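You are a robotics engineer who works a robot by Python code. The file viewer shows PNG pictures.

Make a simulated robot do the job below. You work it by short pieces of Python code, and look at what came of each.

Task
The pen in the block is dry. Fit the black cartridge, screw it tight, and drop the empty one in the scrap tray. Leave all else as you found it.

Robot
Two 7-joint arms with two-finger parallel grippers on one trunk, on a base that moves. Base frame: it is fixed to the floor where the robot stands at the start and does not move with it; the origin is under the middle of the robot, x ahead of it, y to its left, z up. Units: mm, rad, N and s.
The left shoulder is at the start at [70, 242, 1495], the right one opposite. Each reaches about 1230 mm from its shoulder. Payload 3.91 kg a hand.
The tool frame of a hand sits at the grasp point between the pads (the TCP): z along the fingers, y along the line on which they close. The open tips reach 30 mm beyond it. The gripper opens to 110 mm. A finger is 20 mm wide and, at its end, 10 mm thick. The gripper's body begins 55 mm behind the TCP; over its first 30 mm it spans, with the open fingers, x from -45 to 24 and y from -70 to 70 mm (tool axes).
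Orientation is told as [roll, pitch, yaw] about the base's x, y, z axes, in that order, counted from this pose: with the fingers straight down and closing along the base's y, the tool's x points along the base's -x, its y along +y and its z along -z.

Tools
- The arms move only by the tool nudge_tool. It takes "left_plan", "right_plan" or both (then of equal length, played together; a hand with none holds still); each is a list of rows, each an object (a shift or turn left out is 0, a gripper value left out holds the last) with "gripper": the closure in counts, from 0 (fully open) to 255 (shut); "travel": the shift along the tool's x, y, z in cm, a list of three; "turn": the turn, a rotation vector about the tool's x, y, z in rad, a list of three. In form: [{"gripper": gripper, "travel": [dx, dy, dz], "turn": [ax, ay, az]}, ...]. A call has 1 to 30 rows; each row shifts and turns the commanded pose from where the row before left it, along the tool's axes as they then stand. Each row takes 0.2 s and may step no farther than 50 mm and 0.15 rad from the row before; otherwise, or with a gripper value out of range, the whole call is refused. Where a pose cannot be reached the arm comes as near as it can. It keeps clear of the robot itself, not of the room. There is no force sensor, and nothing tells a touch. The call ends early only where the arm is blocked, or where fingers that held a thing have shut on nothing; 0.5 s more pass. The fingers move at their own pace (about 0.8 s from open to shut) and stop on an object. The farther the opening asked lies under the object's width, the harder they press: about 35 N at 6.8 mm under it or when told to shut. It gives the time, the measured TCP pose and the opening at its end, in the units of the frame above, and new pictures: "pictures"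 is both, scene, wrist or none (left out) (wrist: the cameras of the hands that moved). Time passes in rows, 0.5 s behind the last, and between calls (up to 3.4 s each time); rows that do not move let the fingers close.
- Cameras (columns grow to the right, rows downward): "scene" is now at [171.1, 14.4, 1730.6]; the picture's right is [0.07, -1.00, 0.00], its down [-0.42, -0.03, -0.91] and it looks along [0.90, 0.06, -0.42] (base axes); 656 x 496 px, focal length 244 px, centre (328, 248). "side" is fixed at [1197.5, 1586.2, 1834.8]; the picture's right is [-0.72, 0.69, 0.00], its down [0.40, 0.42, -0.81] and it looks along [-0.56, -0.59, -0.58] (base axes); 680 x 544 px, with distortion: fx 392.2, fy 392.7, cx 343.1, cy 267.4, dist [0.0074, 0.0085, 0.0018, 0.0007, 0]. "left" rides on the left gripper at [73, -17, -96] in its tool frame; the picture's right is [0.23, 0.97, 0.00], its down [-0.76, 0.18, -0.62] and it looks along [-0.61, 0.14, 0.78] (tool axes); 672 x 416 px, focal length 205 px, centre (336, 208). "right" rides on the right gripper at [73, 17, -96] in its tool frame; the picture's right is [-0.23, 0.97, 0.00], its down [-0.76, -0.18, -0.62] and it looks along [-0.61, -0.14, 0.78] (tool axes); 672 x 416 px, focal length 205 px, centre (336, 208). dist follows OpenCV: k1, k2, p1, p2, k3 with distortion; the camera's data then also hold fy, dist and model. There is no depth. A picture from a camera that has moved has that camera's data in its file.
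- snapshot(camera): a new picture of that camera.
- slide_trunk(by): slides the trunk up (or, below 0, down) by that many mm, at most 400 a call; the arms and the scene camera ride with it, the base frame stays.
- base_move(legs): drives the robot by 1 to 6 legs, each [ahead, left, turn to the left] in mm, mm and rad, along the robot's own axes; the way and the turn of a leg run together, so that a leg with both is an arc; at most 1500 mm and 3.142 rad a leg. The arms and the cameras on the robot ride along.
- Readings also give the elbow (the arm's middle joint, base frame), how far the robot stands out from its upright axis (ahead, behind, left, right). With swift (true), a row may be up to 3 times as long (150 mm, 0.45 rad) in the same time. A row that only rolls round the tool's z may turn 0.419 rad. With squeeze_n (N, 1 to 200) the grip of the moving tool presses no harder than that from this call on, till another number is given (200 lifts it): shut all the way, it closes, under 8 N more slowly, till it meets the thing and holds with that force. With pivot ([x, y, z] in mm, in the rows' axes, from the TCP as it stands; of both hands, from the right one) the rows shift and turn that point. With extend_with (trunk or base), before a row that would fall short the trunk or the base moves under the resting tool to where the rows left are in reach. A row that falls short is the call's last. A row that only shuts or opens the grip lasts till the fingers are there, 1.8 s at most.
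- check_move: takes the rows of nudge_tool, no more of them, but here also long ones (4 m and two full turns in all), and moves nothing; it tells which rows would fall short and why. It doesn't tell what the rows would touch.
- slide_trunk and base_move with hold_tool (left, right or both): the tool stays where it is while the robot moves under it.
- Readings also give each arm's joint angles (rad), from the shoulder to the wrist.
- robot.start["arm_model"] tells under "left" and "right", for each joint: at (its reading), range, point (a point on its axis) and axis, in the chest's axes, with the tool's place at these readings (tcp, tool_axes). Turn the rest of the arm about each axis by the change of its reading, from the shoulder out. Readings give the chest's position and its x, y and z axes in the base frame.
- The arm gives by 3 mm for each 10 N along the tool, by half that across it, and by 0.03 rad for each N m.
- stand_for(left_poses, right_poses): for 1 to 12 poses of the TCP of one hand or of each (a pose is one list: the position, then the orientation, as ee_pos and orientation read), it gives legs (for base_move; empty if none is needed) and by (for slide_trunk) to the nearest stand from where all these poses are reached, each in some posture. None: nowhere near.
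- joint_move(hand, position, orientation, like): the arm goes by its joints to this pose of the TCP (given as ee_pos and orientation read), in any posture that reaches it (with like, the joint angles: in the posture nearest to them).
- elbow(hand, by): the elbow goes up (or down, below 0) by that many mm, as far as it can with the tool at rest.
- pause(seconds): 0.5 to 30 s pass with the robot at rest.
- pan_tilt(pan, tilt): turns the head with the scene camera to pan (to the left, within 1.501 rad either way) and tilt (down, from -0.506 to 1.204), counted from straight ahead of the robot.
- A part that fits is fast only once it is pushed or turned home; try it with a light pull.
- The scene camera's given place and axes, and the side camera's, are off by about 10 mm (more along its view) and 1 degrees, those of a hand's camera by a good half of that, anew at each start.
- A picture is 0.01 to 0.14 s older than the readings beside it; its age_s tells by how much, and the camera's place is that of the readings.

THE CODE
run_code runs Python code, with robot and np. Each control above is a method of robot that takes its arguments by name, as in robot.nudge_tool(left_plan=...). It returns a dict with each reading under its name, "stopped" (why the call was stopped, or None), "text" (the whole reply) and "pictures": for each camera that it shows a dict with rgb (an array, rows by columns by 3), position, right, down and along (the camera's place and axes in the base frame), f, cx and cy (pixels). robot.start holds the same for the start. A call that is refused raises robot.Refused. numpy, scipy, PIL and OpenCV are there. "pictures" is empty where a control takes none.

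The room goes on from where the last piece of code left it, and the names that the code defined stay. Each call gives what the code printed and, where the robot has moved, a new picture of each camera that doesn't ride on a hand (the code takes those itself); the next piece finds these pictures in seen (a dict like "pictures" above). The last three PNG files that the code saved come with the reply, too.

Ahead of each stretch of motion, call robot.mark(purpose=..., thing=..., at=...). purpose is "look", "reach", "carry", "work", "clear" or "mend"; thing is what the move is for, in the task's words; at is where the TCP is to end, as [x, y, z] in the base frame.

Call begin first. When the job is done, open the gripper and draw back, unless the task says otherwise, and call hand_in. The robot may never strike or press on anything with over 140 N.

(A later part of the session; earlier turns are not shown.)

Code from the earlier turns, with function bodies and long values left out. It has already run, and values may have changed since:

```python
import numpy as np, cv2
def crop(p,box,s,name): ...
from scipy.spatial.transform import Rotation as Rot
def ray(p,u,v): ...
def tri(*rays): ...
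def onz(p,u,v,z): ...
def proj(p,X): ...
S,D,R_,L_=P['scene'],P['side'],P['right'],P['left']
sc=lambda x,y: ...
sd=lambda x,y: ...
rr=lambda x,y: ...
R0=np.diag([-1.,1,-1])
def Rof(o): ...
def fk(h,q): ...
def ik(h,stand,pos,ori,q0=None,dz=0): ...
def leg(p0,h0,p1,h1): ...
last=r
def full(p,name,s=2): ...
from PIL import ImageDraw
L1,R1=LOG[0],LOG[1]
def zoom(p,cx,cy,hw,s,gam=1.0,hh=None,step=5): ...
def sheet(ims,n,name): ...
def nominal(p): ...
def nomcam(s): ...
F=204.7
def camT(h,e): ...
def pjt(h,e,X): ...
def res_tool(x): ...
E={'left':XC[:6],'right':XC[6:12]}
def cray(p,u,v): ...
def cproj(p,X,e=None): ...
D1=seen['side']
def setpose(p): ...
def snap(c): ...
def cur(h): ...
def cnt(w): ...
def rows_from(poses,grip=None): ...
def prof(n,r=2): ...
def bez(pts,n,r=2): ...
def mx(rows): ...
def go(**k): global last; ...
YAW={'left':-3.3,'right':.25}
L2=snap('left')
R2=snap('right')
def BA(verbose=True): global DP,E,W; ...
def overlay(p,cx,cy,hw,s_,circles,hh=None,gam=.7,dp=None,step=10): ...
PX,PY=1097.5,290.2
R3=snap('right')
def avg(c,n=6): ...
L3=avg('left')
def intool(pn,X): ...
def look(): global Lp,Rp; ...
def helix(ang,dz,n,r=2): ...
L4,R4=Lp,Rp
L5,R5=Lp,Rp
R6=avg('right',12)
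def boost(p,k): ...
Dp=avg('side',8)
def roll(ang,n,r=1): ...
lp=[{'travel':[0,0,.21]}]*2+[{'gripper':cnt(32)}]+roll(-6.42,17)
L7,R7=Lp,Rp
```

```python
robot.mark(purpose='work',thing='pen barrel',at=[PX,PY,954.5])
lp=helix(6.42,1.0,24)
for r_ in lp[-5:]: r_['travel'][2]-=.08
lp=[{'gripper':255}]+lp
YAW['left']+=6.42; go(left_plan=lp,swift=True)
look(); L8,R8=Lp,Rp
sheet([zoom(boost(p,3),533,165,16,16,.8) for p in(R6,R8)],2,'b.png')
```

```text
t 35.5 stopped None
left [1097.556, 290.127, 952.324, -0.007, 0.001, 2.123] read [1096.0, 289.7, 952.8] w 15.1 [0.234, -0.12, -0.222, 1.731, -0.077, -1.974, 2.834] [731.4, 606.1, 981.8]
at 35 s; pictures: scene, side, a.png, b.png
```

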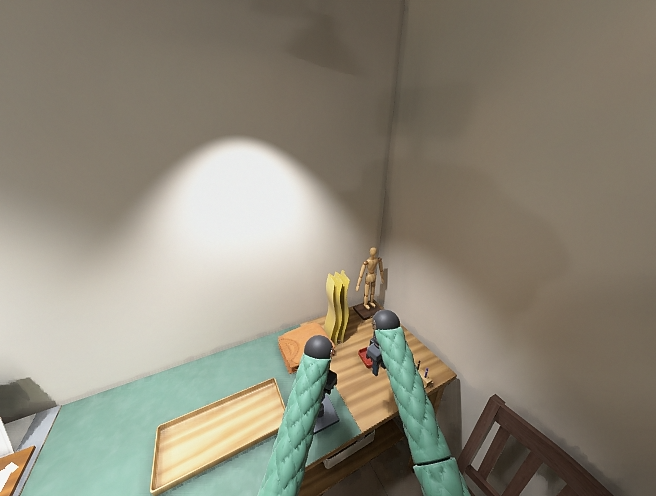

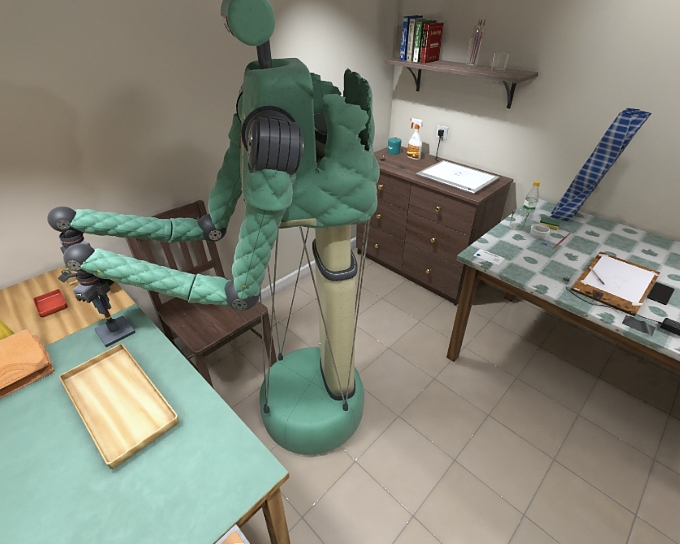

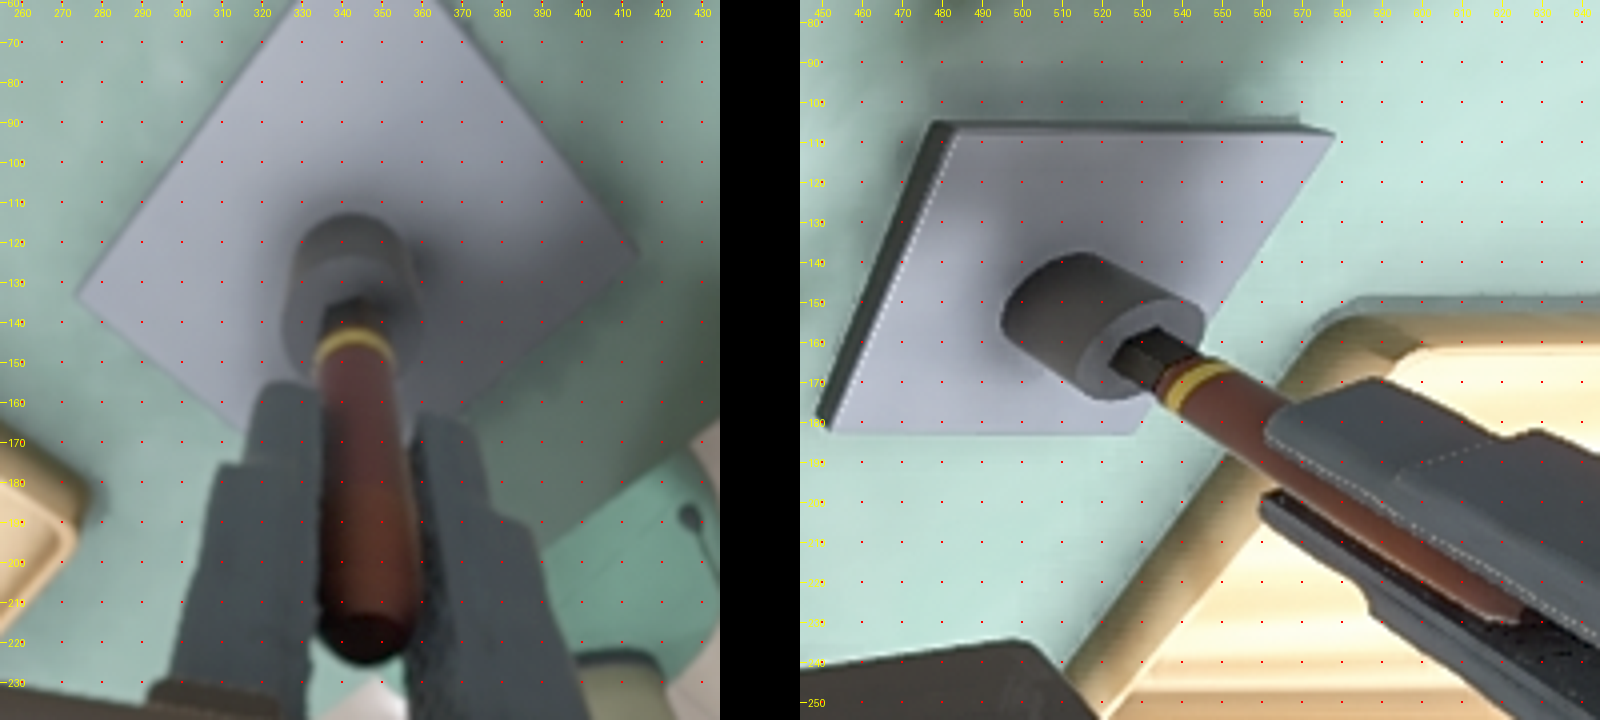

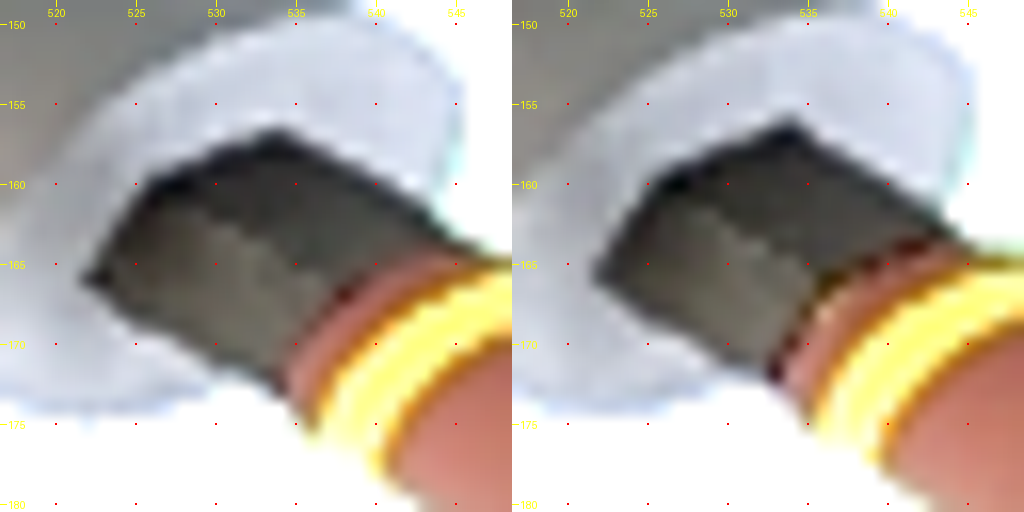

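```python
robot.mark(purpose='work',thing='pen barrel',at=[PX,PY,956])
lp=[{'travel':[0,0,.125]}]*2+[{'gripper':cnt(32)}]+roll(-6.42,17)
YAW['left']-=6.42; go(left_plan=lp)
L9=avg('left',3);R9=avg('right',4)
lp=helix(6.42,1.2,24)
for r_ in lp[-5:]: r_['travel'][2]-=.1
lp=[{'gripper':255}]+lp
YAW['left']+=6.42; go(left_plan=lp,swift=True)
look(); L10,R10=Lp,Rp
sheet([zoom(boost(p,3),533,165,16,14,.8) for p in(R3,R7,R9,R6,R8,R10)],3,'b.png')
```

```text
t 40.0 stopped None
left [1098.227, 290.845, 951.92, -0.005, 0.007, -4.304] read [1097.0, 289.8, 951.8] w 31.9 [1.011, 0.578, -1.504, 1.735, 1.049, -1.405, -2.621] [1108.3, 788.4, 1243.5]
t 46.7 stopped None
left [1097.794, 292.212, 959.402, -0.001, 0.001, 2.119] read [1097.8, 289.8, 958.7] w 15.1 [0.241, -0.11, -0.229, 1.738, -0.058, -1.988, 2.841] [738.5, 608.3, 983.4]
at 47 s; pictures: scene, side, a.png, b.png
```

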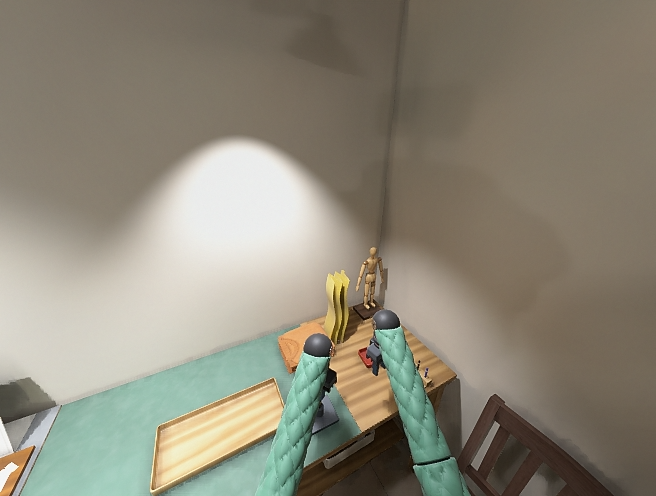

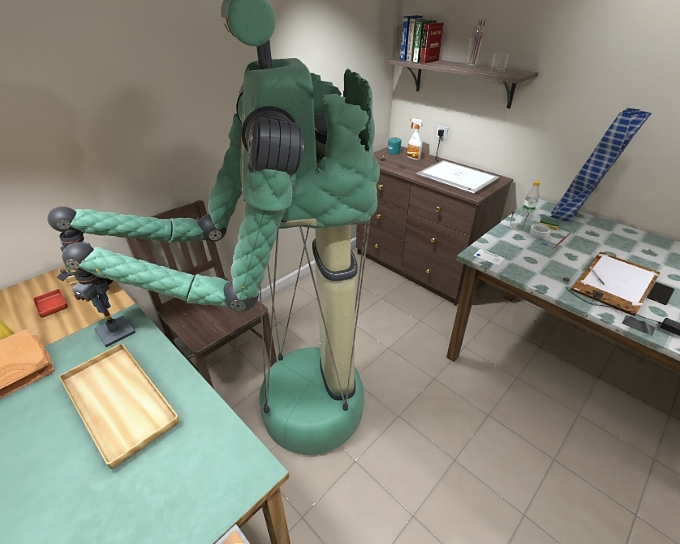

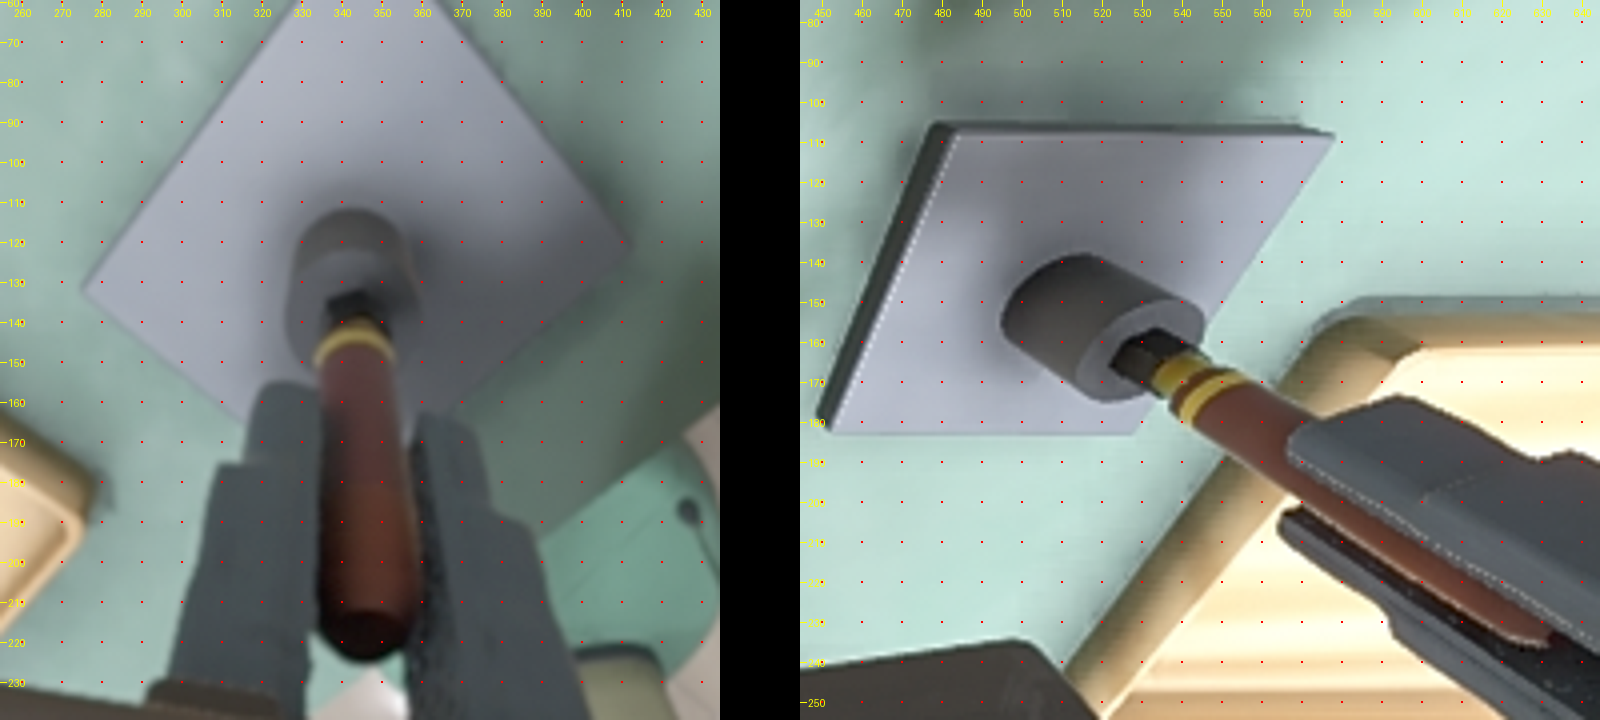

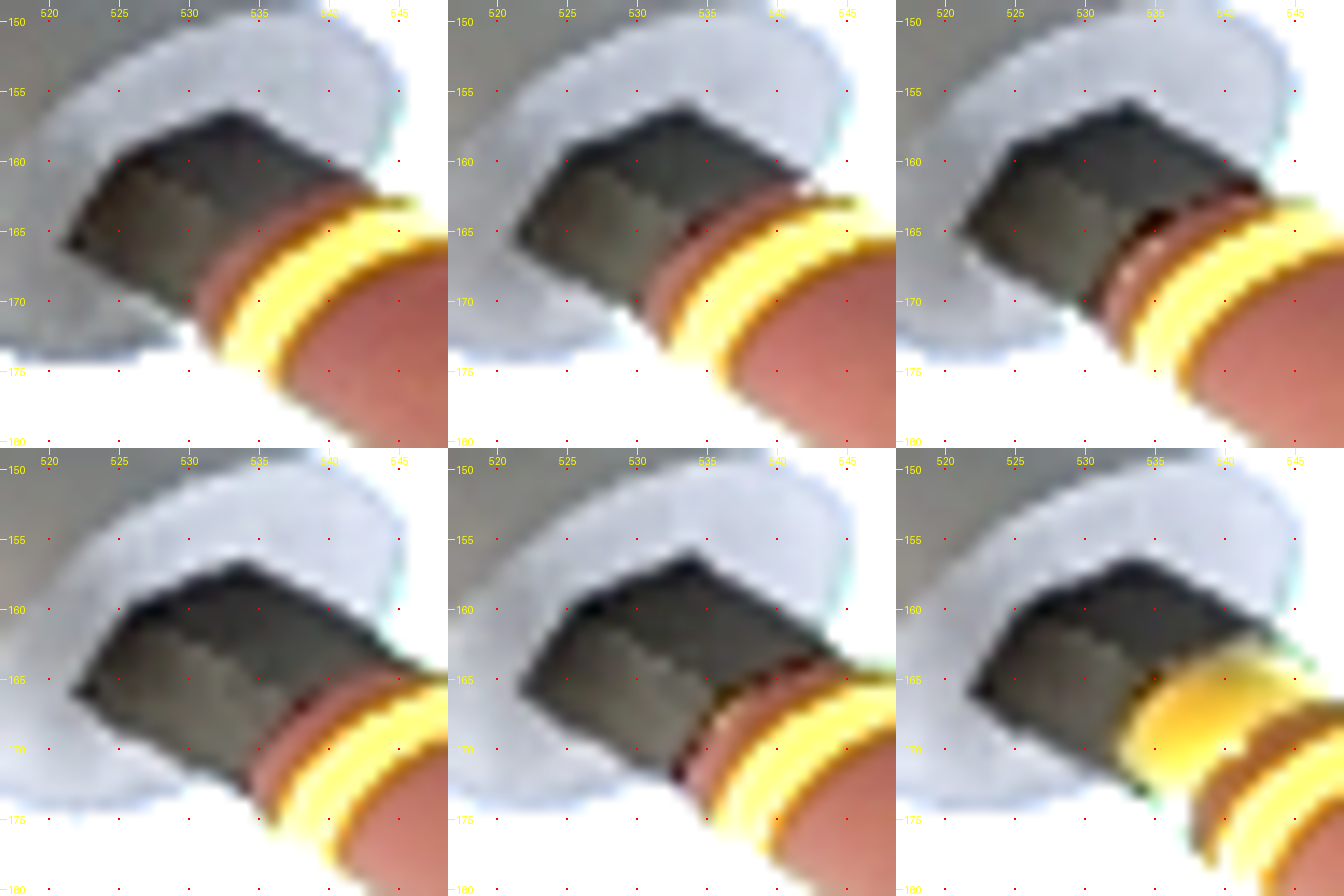

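```python
def conz(p,u,v,z): o,d=cray(p,u,v); return (o+d*(z-o[2])/d[2]).round(1)
print('hex',[conz(R2,*uv,867)-[PX,PY,0] for uv in[(521,166),(525,159.5),(532.5,156.5)]])
print('tray rim',[conz(L2,u,v,848) for u,v in[(302,124),(0,116)]],[conz(L1,u,v,848) for u,v in[(144,146),(434,35)]])
sheet([zoom(R2,590,165,25,10,1.5),zoom(R_,645,180,25,10,1.5),zoom(L1,146,132,25,10,1.5),zoom(L1,420,25,25,10,1.5),zoom(L2,25,105,25,10,1.),zoom(L2,290,115,25,10,1.)],3,'a.png')
full(L10,'b.png')
```

```text
hex [array([  5.3,  -4.9, 867. ]), array([ -2.7,  -5.1, 867. ]), array([ -6.4,   1.1, 867. ])]
tray rim [array([1104.9,  396.2,  848. ]), array([1087.1,  791. ,  848. ])] [array([1293.1,  407.8,  848. ]), array([1280.,  799.,  848.])]
at 47 s; pictures: a.png, b.png
```

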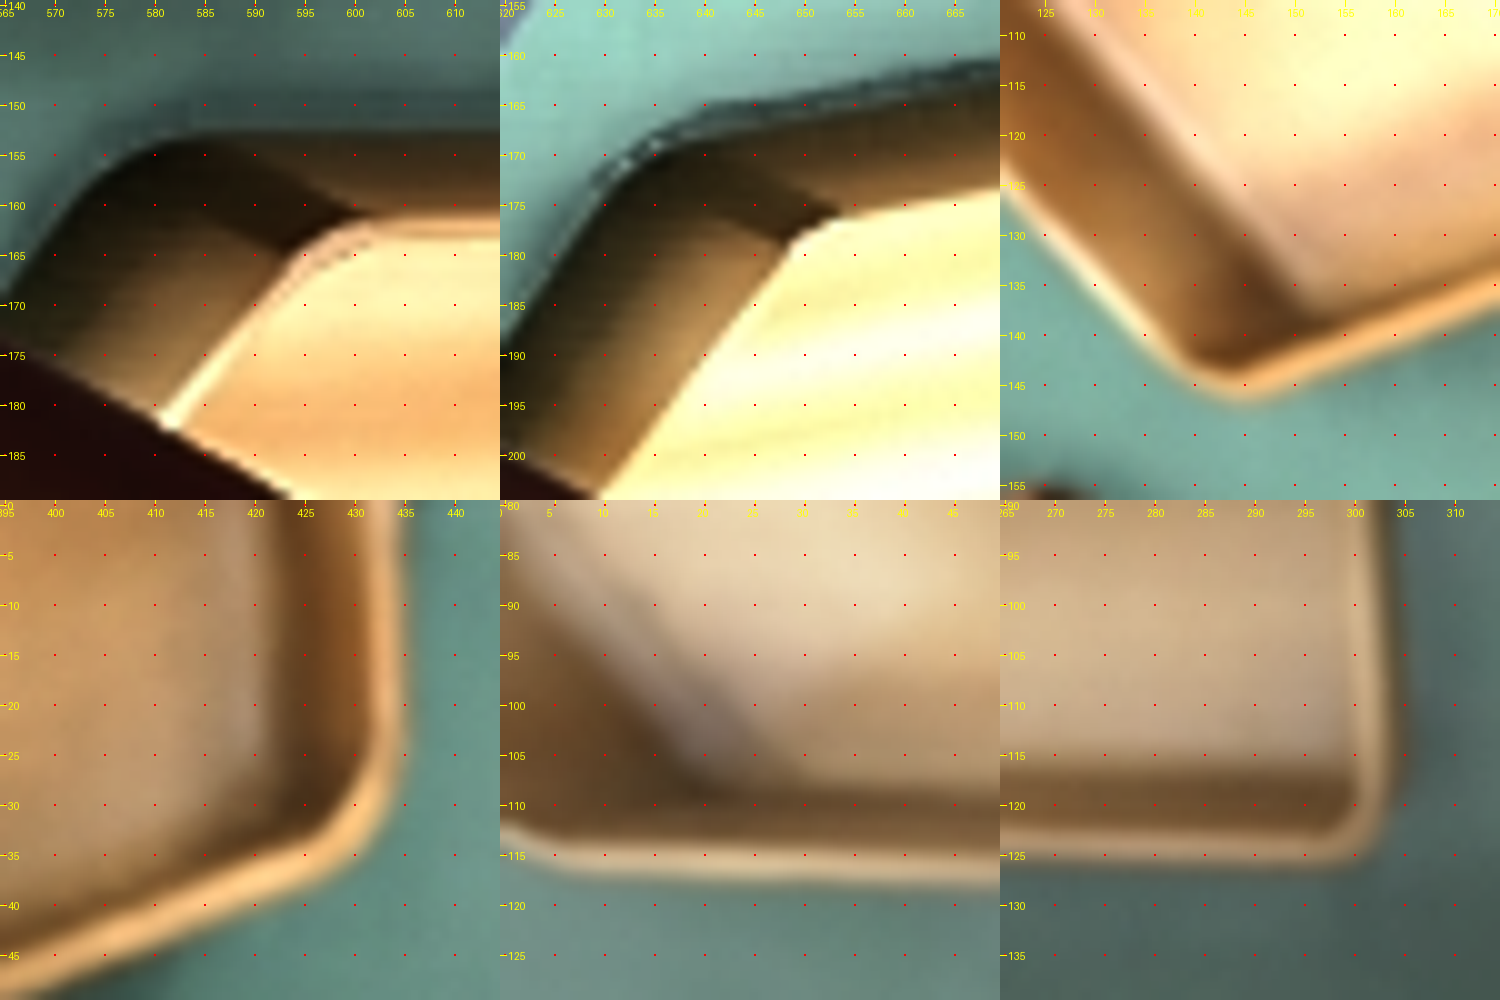

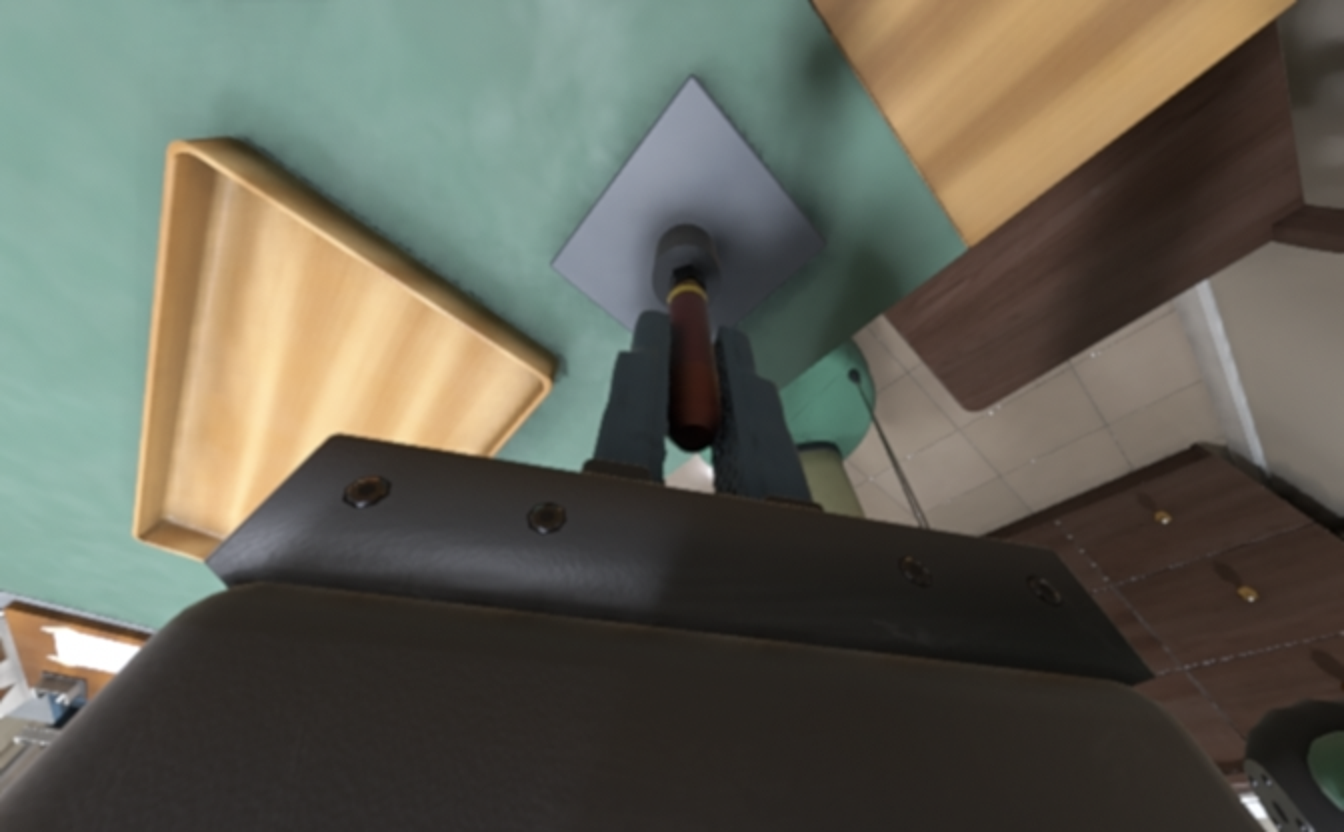

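```python
print('rim',tri(cray(L1,144,145.5),cray(L10,85.5,72)),tri(cray(L2,301,123.5),cray(R2,597,163),cray(L10,274.5,190)))
print('floor corner',tri(cray(L1,152.5,138),cray(L10,108.5,87)))
def path(wps,rad,v=28,w=.135,r=2,n=None):
    wps=[np.array(p,float) for p in wps]; pts=[wps[0]]
    if np.isscalar(rad): rad=[rad]*(len(wps)-2)
    for a,b,c,q in zip(wps,wps[1:],wps[2:],rad):
        la,lc=np.linalg.norm((a-b)[:3]),np.linalg.norm((c-b)[:3])
        p0=b+(a-b)*min(q/la,.5 if a is not wps[0] else 1); p2=b+(c-b)*min(q/lc,.5 if c is not wps[-1] else 1)
        pts+=[(1-t)**2*p0+2*t*(1-t)*b+t*t*p2 for t in np.linspace(0,1,20)]
    pts=np.array(pts+[wps[-1]]); d=np.diff(pts,axis=0)
    c=np.r_[0,np.cumsum(np.maximum(np.linalg.norm(d[:,:3],axis=1)/v,np.linalg.norm(d[:,3:],axis=1)/w)+1e-9)]
    n=n or int(np.ceil(c[-1]))+r
    return [np.array([np.interp(t*c[-1],c,pts[:,j]) for j in range(6)]) for t in prof(n,r)]
def cur(h):
    p=avg(h,1); o=p['ori'].copy(); o[2]+=2*np.pi*round((YAW[h]-o[2])/2/np.pi); return np.r_[p['tcp'],o]
a=cur('left'); up=a+[0,0,110,0,0,-.4]
ps=path([a,up,[1190,500,1010,0,0,.4],[1190,500,905,0,0,0]],[35,70],v=24)
lp=rows_from(ps); print(len(lp),mx(lp)); c=robot.check_move(left_plan=lp)['text']; print(c)
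if 'every row' in c:
    robot.mark(purpose='carry',thing='pen barrel',at=[1190,500,893])
    YAW['left']=0; go(left_plan=lp)
    L11=avg('left');R11=avg('right'); full(L11,'a.png'); zoom(R11,585,190,85,8,.8,55,10).save('b.png')
```

```text
rim (array([1291.4,  409. ,  847.6]), [1.3, 1.3]) (array([1105.9,  397.7,  847.1]), [0.7, 0.3, 0.9])
floor corner (array([1285.1,  418.5,  835.3]), [3.6, 3.6])
20 (np.float64(23.670651557013763), np.float64(0.13314741733178967))
left hand would fall short: row 4 (row 4: joint 6, 7 at its end (1 is at the shoulder); short by 26.0 mm and 0.087 rad; another posture of the arm reaches the last pose; with extend_with the robot looks for a place from which the rows are in reach)
at 47 s; pictures: scene, side
```

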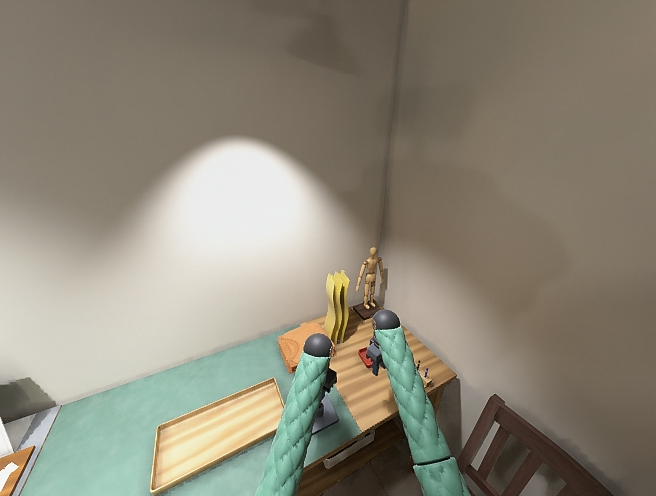

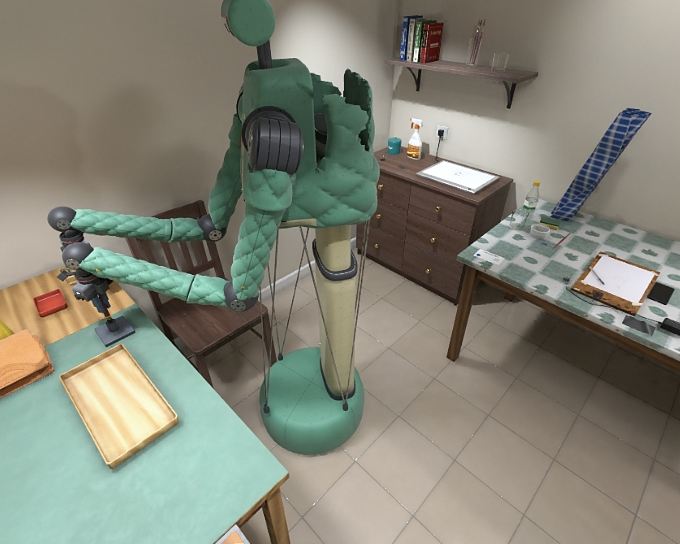

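```python
up=a+[0,0,110,0,0,-1.5]
ps=path([a,up,[1190,500,1010,0,0,-.2],[1190,500,912,0,0,-.4]],[35,70],v=24)
lp=rows_from(ps); print(len(lp),mx(lp)); c=robot.check_move(left_plan=lp)['text']; print(c)
if 'every row' in c:
    robot.mark(purpose='carry',thing='pen barrel',at=[1190,500,912])
    YAW['left']=-.4; go(left_plan=lp)
    L11=avg('left');R11=avg('right'); full(L11,'a.png'); zoom(R11,555,160,110,6,.8,65,10).save('b.png')
```

```text
26 (np.float64(23.739738361349723), np.float64(0.1335360295460536))
every row is in reach
t 53.2 stopped None
left [1189.491, 500.38, 911.485, -0.005, -0.008, -0.397] read [1188.7, 501.6, 911.0] w 15.1 [0.613, 0.841, -1.04, 1.772, 0.934, -1.436, 0.902] [1017.3, 970.4, 1192.1]
at 53 s; pictures: scene, side, a.png, b.png
```

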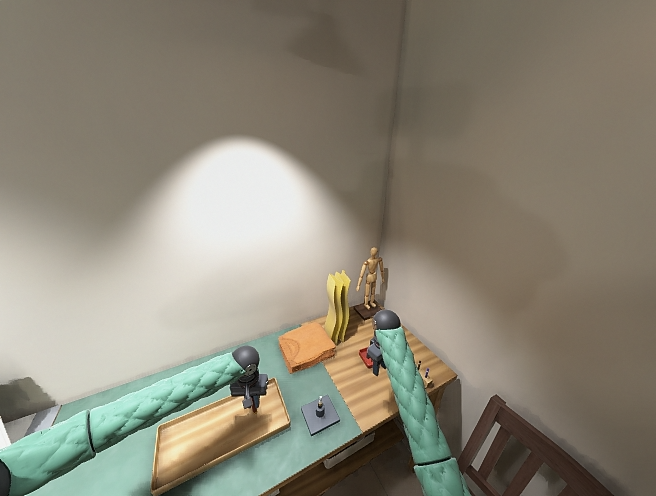

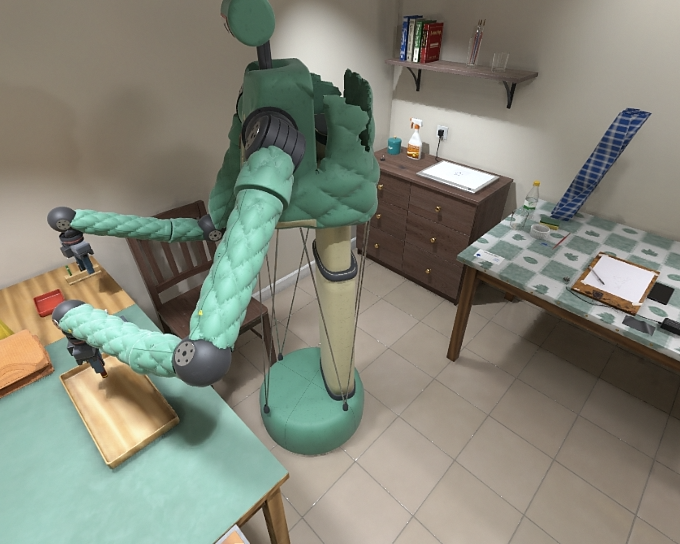

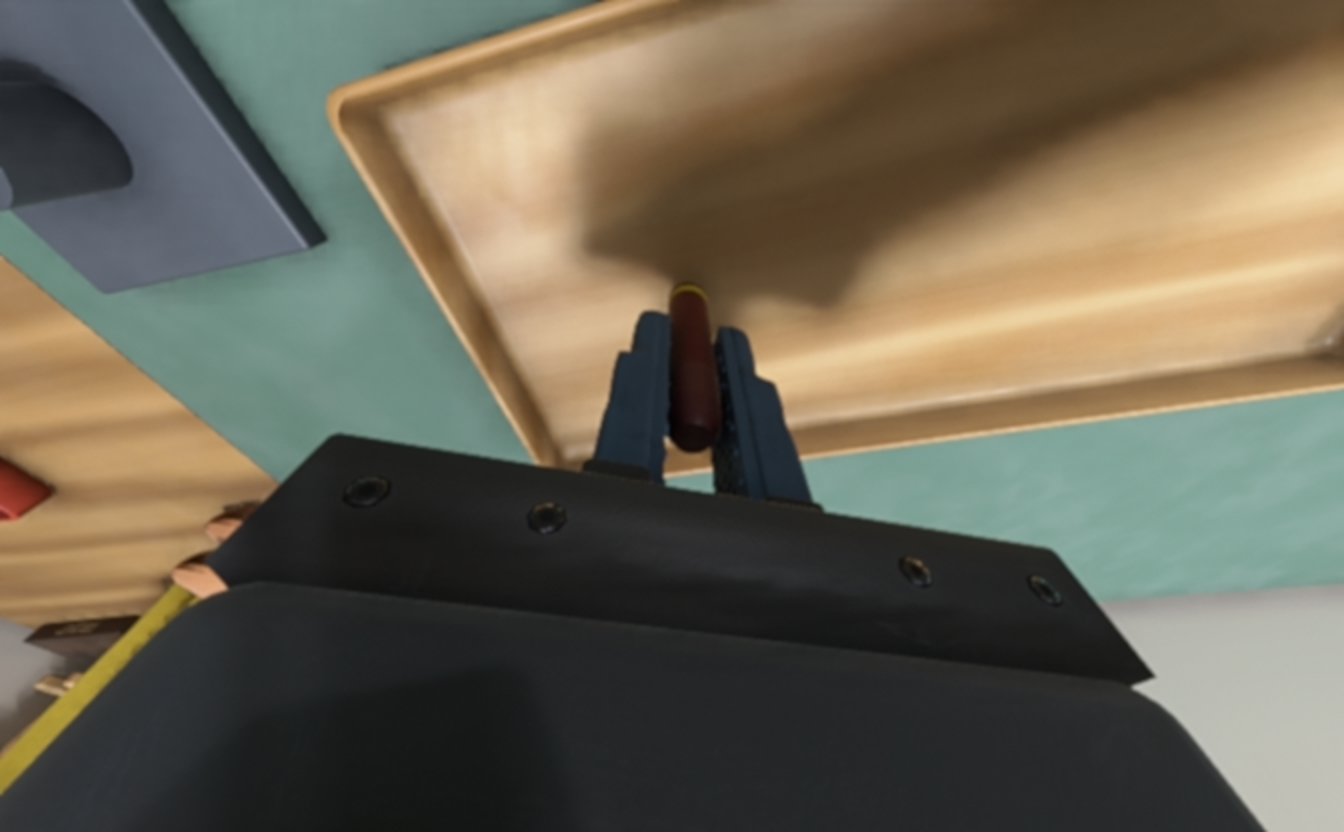

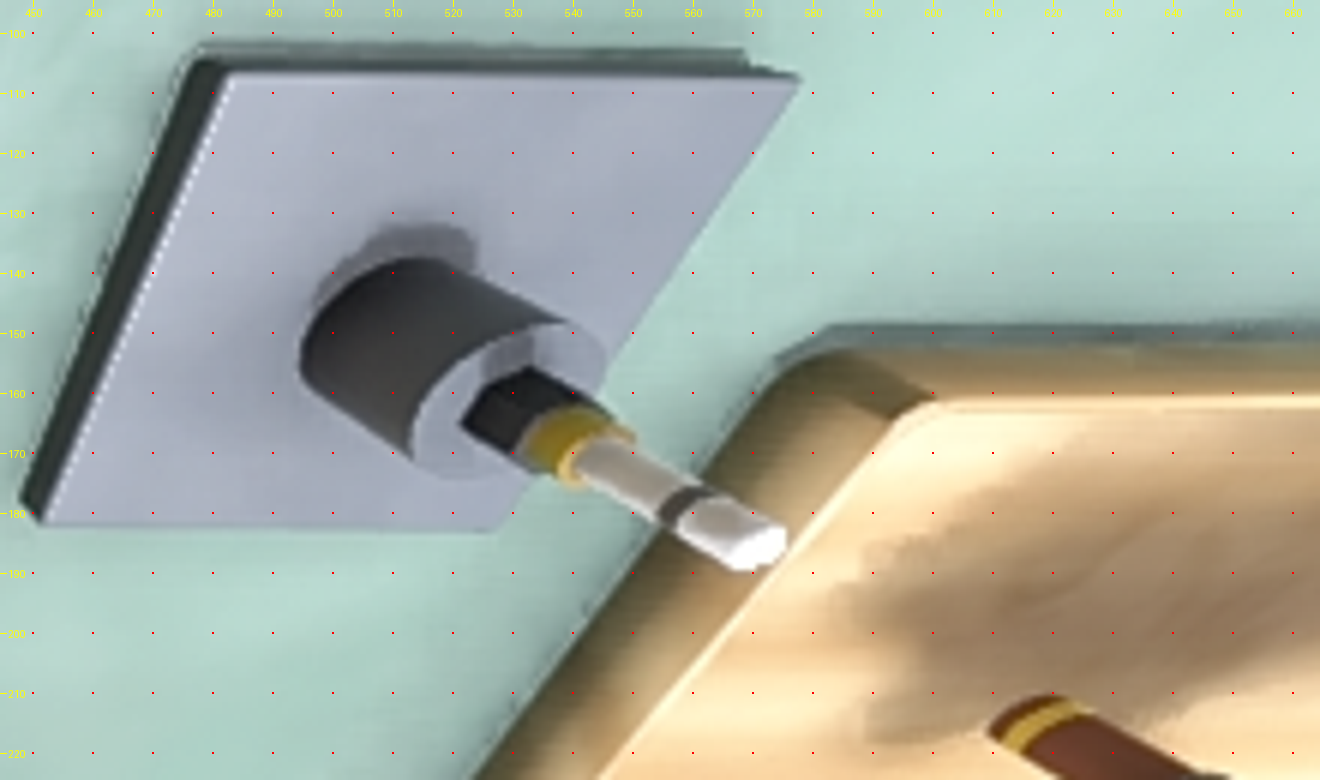

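```python
def onaxis(p,u,v,x,y):
    X,_=tri(cray(p,u,v),(np.array([x,y,0.]),np.array([0,0,1.]))); return X,_[0]*2
R11c=dict(R11); R11c['tcp']=R2['tcp']+DP['R2'][:3]; R11c['ori']=R2['ori']+DP['R2'][3:]
for n,uv in dict(top=(570.5,185.8),band=(559,179.2),brass=(544,170.3),hex=(537.5,166.5),collar=(529.3,161.2)).items(): print(n,onaxis(R11c,*uv,PX,PY))
sheet([zoom(L11,550,200,20,14),zoom(L11,215,130,20,14),zoom(L11,155,118,20,14)],3,'a.png')
print(L11['rgb'][186:214,550].mean(1).round(), L11['rgb'][130,200:240].mean(1).round())
```

```text
top (array([1097. ,  290.4,  918.8]), 1.2)
band (array([1097. ,  290.4,  906.5]), 1.0)
brass (array([1097. ,  290.4,  888.2]), 1.2)
hex (array([1097. ,  290.4,  879.4]), 1.2)
collar (array([1096.8,  290.5,  867. ]), 1.6)
[179. 187. 189. 178. 164. 150. 132. 115. 110. 110. 111. 111. 111. 112. 114. 117. 120. 122. 122. 122. 127. 151. 181. 184. 164. 150. 149. 149.] [117. 117. 116. 116. 118. 123. 138. 162. 175. 163. 137. 116. 105. 102. 100. 100.  99.  97.  95.  92.  90.  90.  91.  91.  91.  91.  94. 102. 111. 120. 129.
 139. 151. 165. 180. 188. 187. 185. 186. 186.]
at 53 s; pictures: a.png
```

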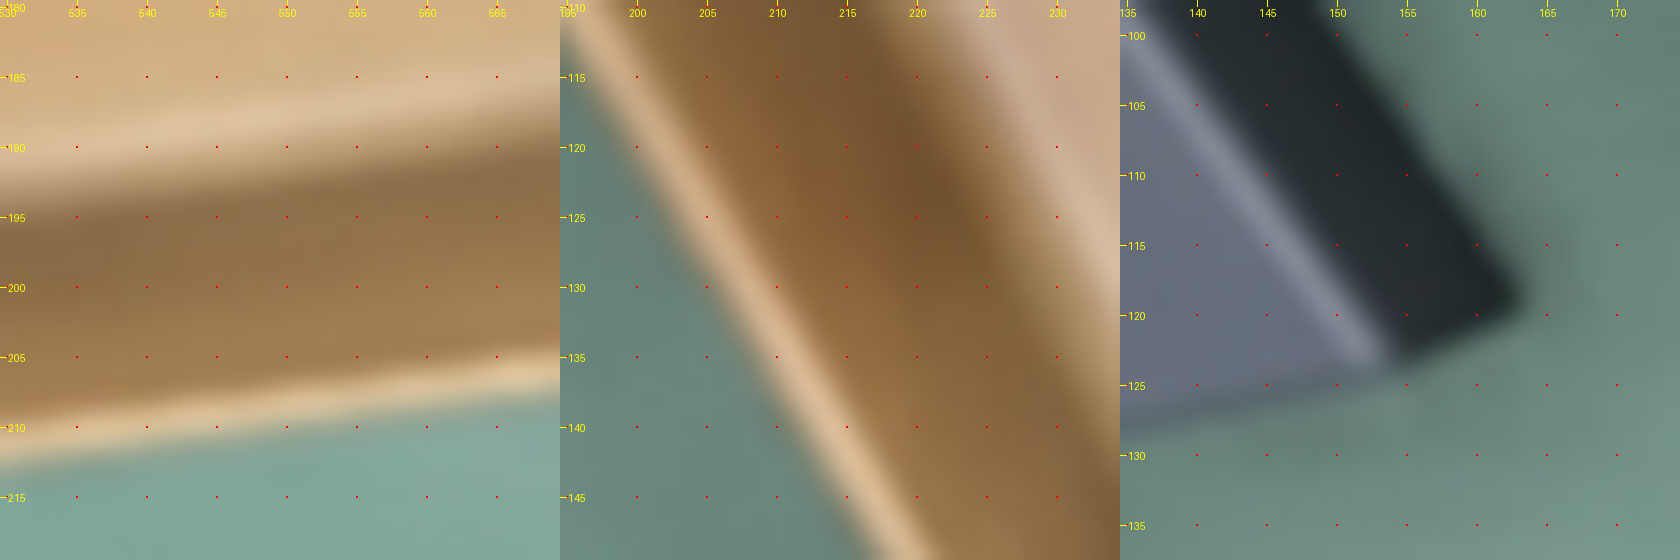

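```python
def onplane(p,u,v,P0,n): o,d=cray(p,u,v); n=np.array(n,float); return (o+d*((P0-o)@n)/(d@n)).round(1)
A_=conz(L11,550,207.2,847.4); print(A_,[onplane(L11,550,v,A_,[1,.035,0]) for v in(188,191,193)])
A_=conz(L11,210,130,847.4); print(A_,[onplane(L11,u,130,A_,[-.04,1,0]) for u in(227,231,235)])
A_=conz(L11,153.5,124.3,830.7); print(A_,onaxis(L11,163.8,119.5,A_[0],A_[1]))
print('mouth',tri(cray(R11c,617,215.3),cray(L11,343.2,149.8)))
def tray_(h,u,v): c,Rc=camT(h,E[h]); d=Rc@np.array([(u-335.5)/F,(v-207.5)/F,1]); return c,d/np.linalg.norm(d)
def tz(h,u,v,z): c,d=tray_(h,u,v); return (c+d*(z-c[2])/d[2]).round(2)
print(tz('left',345.5,218.7,-19.5),tz('left',343.2,151.3,65))
def ovt(p,cx,cy,hw,s_,circles,hh=None,gam=.6):
    q=dict(p); q['tcp']=np.zeros(3); q['ori']=np.zeros(3); return overlay(q,cx,cy,hw,s_,[(-x,y,-z,r) for x,y,z,r in circles],hh,gam,step=5)
sheet([ovt(p,345,185,25,9,[(0,0,65,8.3),(0,0,-19.5,4.6)],55) for p in(L3,L10,L11)],3,'a.png')
```

```text
[1278.6  686.8  847.4] [array([1277.9,  705.8,  820.1]), array([1278. ,  702.6,  824.7]), array([1278.1,  700.5,  827.7])]
[1156.   402.2  847.4] [array([1163.2,  402.5,  826.4]), array([1165.2,  402.6,  820.6]), array([1167.3,  402.7,  814.4])]
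[1147.3  346.1  830.7] (array([1147.3,  346.1,  817.7]), 0.2)
mouth (array([1189.5,  500.2,  844.6]), [0.4, 0.4])
[  2.16  -0.36 -19.5 ] [-0.39  0.29 65.  ]
at 53 s; pictures: a.png
```

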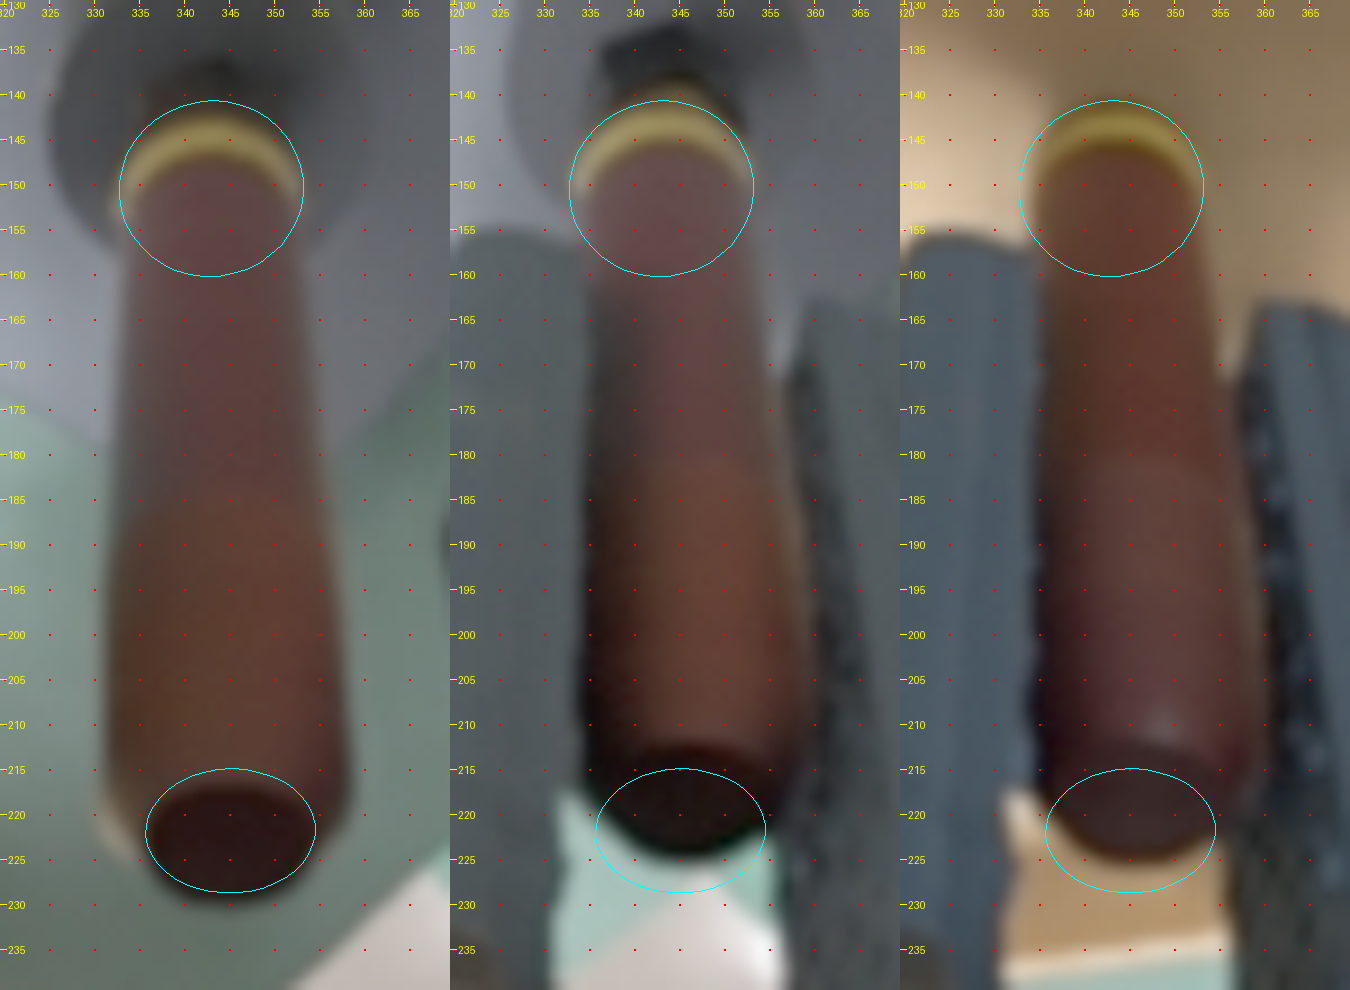

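```python
def upright(yaw,d):
    d=np.array(d,float)/np.linalg.norm(d); ax=np.cross(d,[0,0,1.]); R=Rof([0,0,yaw])@Rot.from_rotvec(ax).as_matrix()
    o=Rot.from_matrix(R@R0).as_euler('xyz'); o[2]+=2*np.pi*round((yaw-o[2])/2/np.pi); return o
a=cur('left'); o=upright(-.4,[-.026,.002,1]); print(a,o)
lp=rows_from(bez([a,np.r_[1189,501,893,o],np.r_[1189,501,888.3,o]],6,1))
robot.mark(purpose='carry',thing='pen barrel',at=[1189,501,888.3]); go(left_plan=lp)
L12=avg('left');R12=avg('right')
sheet([zoom(R11,612,215,30,10),zoom(R12,612,215,30,10)],2,'b.png')
sheet([ovt(p,345,185,25,8,[(0,0,65,8.3),(0,0,-19.5,4.6)],55) for p in(L11,L12)],2,'a.png')
print([cproj(R11c,[1189.5,500.2,z]) for z in(843,824,821,818)])
```

```text
[1189.49127217  500.37999384  911.4851092    -0.00487456   -0.00774779   -0.39695863] [-0.00199977  0.02599115 -0.40002599]
t 54.5 stopped None
left [1190.03, 500.341, 890.496, -0.0, 0.025, -0.403] read [1189.9, 500.7, 890.8] w 15.1 [0.606, 0.822, -1.049, 1.726, 0.942, -1.433, 0.874] [1014.6, 962.7, 1181.5]
[array([615.7764028 , 214.87640941]), array([602.88170502, 207.20710834]), array([600.95341917, 206.06023348]), array([599.05275765, 204.92978857])]
at 55 s; pictures: scene, side, b.png, a.png
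```

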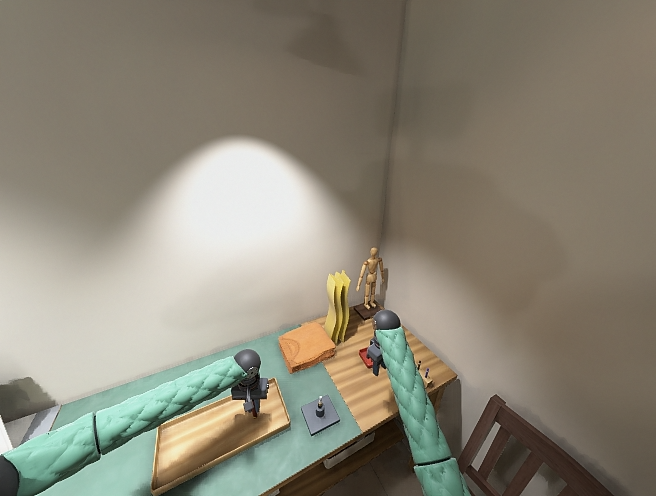

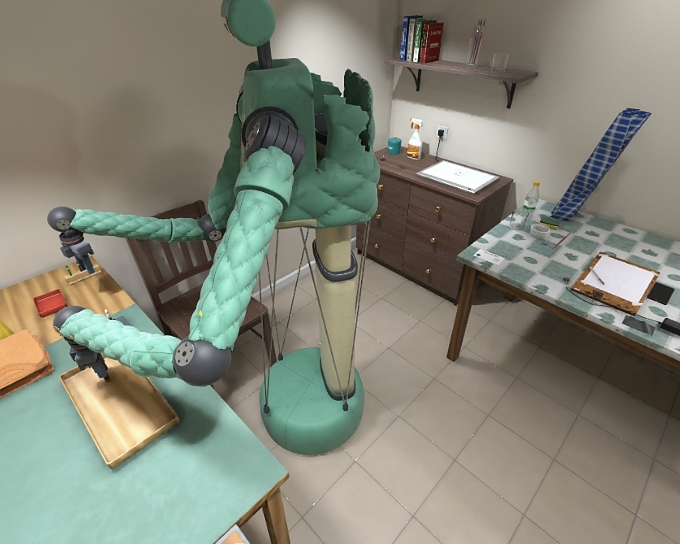

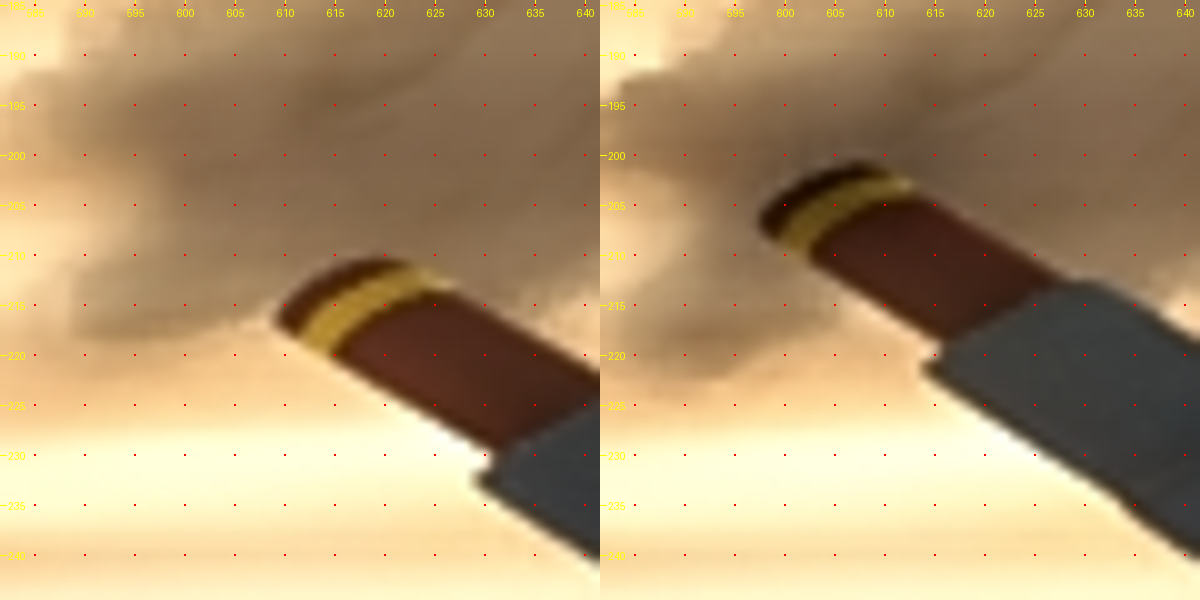

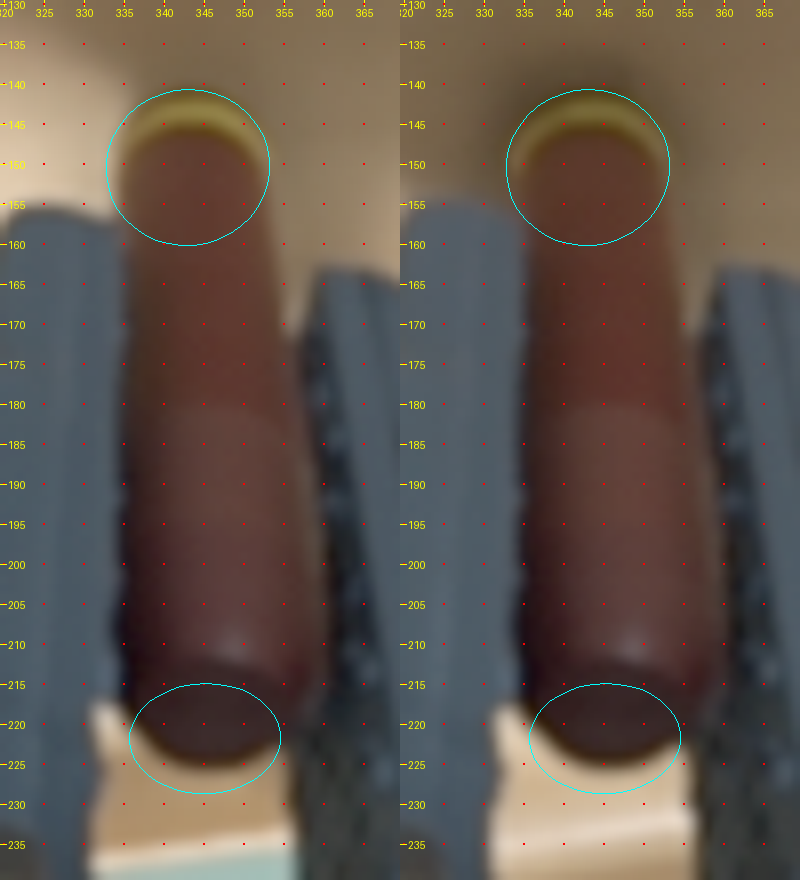

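```python
Dp=avg('side',8);Sp=avg('scene',8)
def markpts(p,pts,hw,s_):
    uv=[proj(p,X) for X in pts]; c=np.mean(uv,0); im=zoom(p,c[0],c[1],hw,s_,.7,step=1000); d=ImageDraw.Draw(im); x0,y0=int(c[0]-hw),int(c[1]-hw)
    for u,v in uv: X,Y=(u-x0)*s_,(v-y0)*s_; d.ellipse([X-4,Y-4,X+4,Y+4],outline='cyan')
    return im
sheet([markpts(D,[L_['position'],L_['tcp']],36,7),markpts(Dp,[L12['position'],L12['tcp']],36,7),markpts(D1,[L1['position'],L1['tcp']],50,5),markpts(S,[L_['position'],L_['tcp']],36,7),markpts(Sp,[L12['position'],L12['tcp']],36,7),markpts(Dp,[R12['position'],R12['tcp']],36,7)],3,'a.png')
ST=(449.4,567.6,-0.498)
t=np.radians(22); hd=-1.03; oS=np.array([0,-(np.pi/2-t),hd]); zS=Rof(oS)[:,2]
G=np.array([PX,PY,881])-21*zS; print(G,zS)
print(ik('left',ST,G,oS,last['left_joint angles']))
```

```text
[1087.47603386  306.89234941  888.86673846] [ 0.47733172 -0.79487378 -0.37460659]
(array([-0.01,  0.35, -0.49,  1.79,  0.31, -0.41, -0.01]), np.float64(0.0), array([729., 880., 981.]))
at 55 s; pictures: a.png
```

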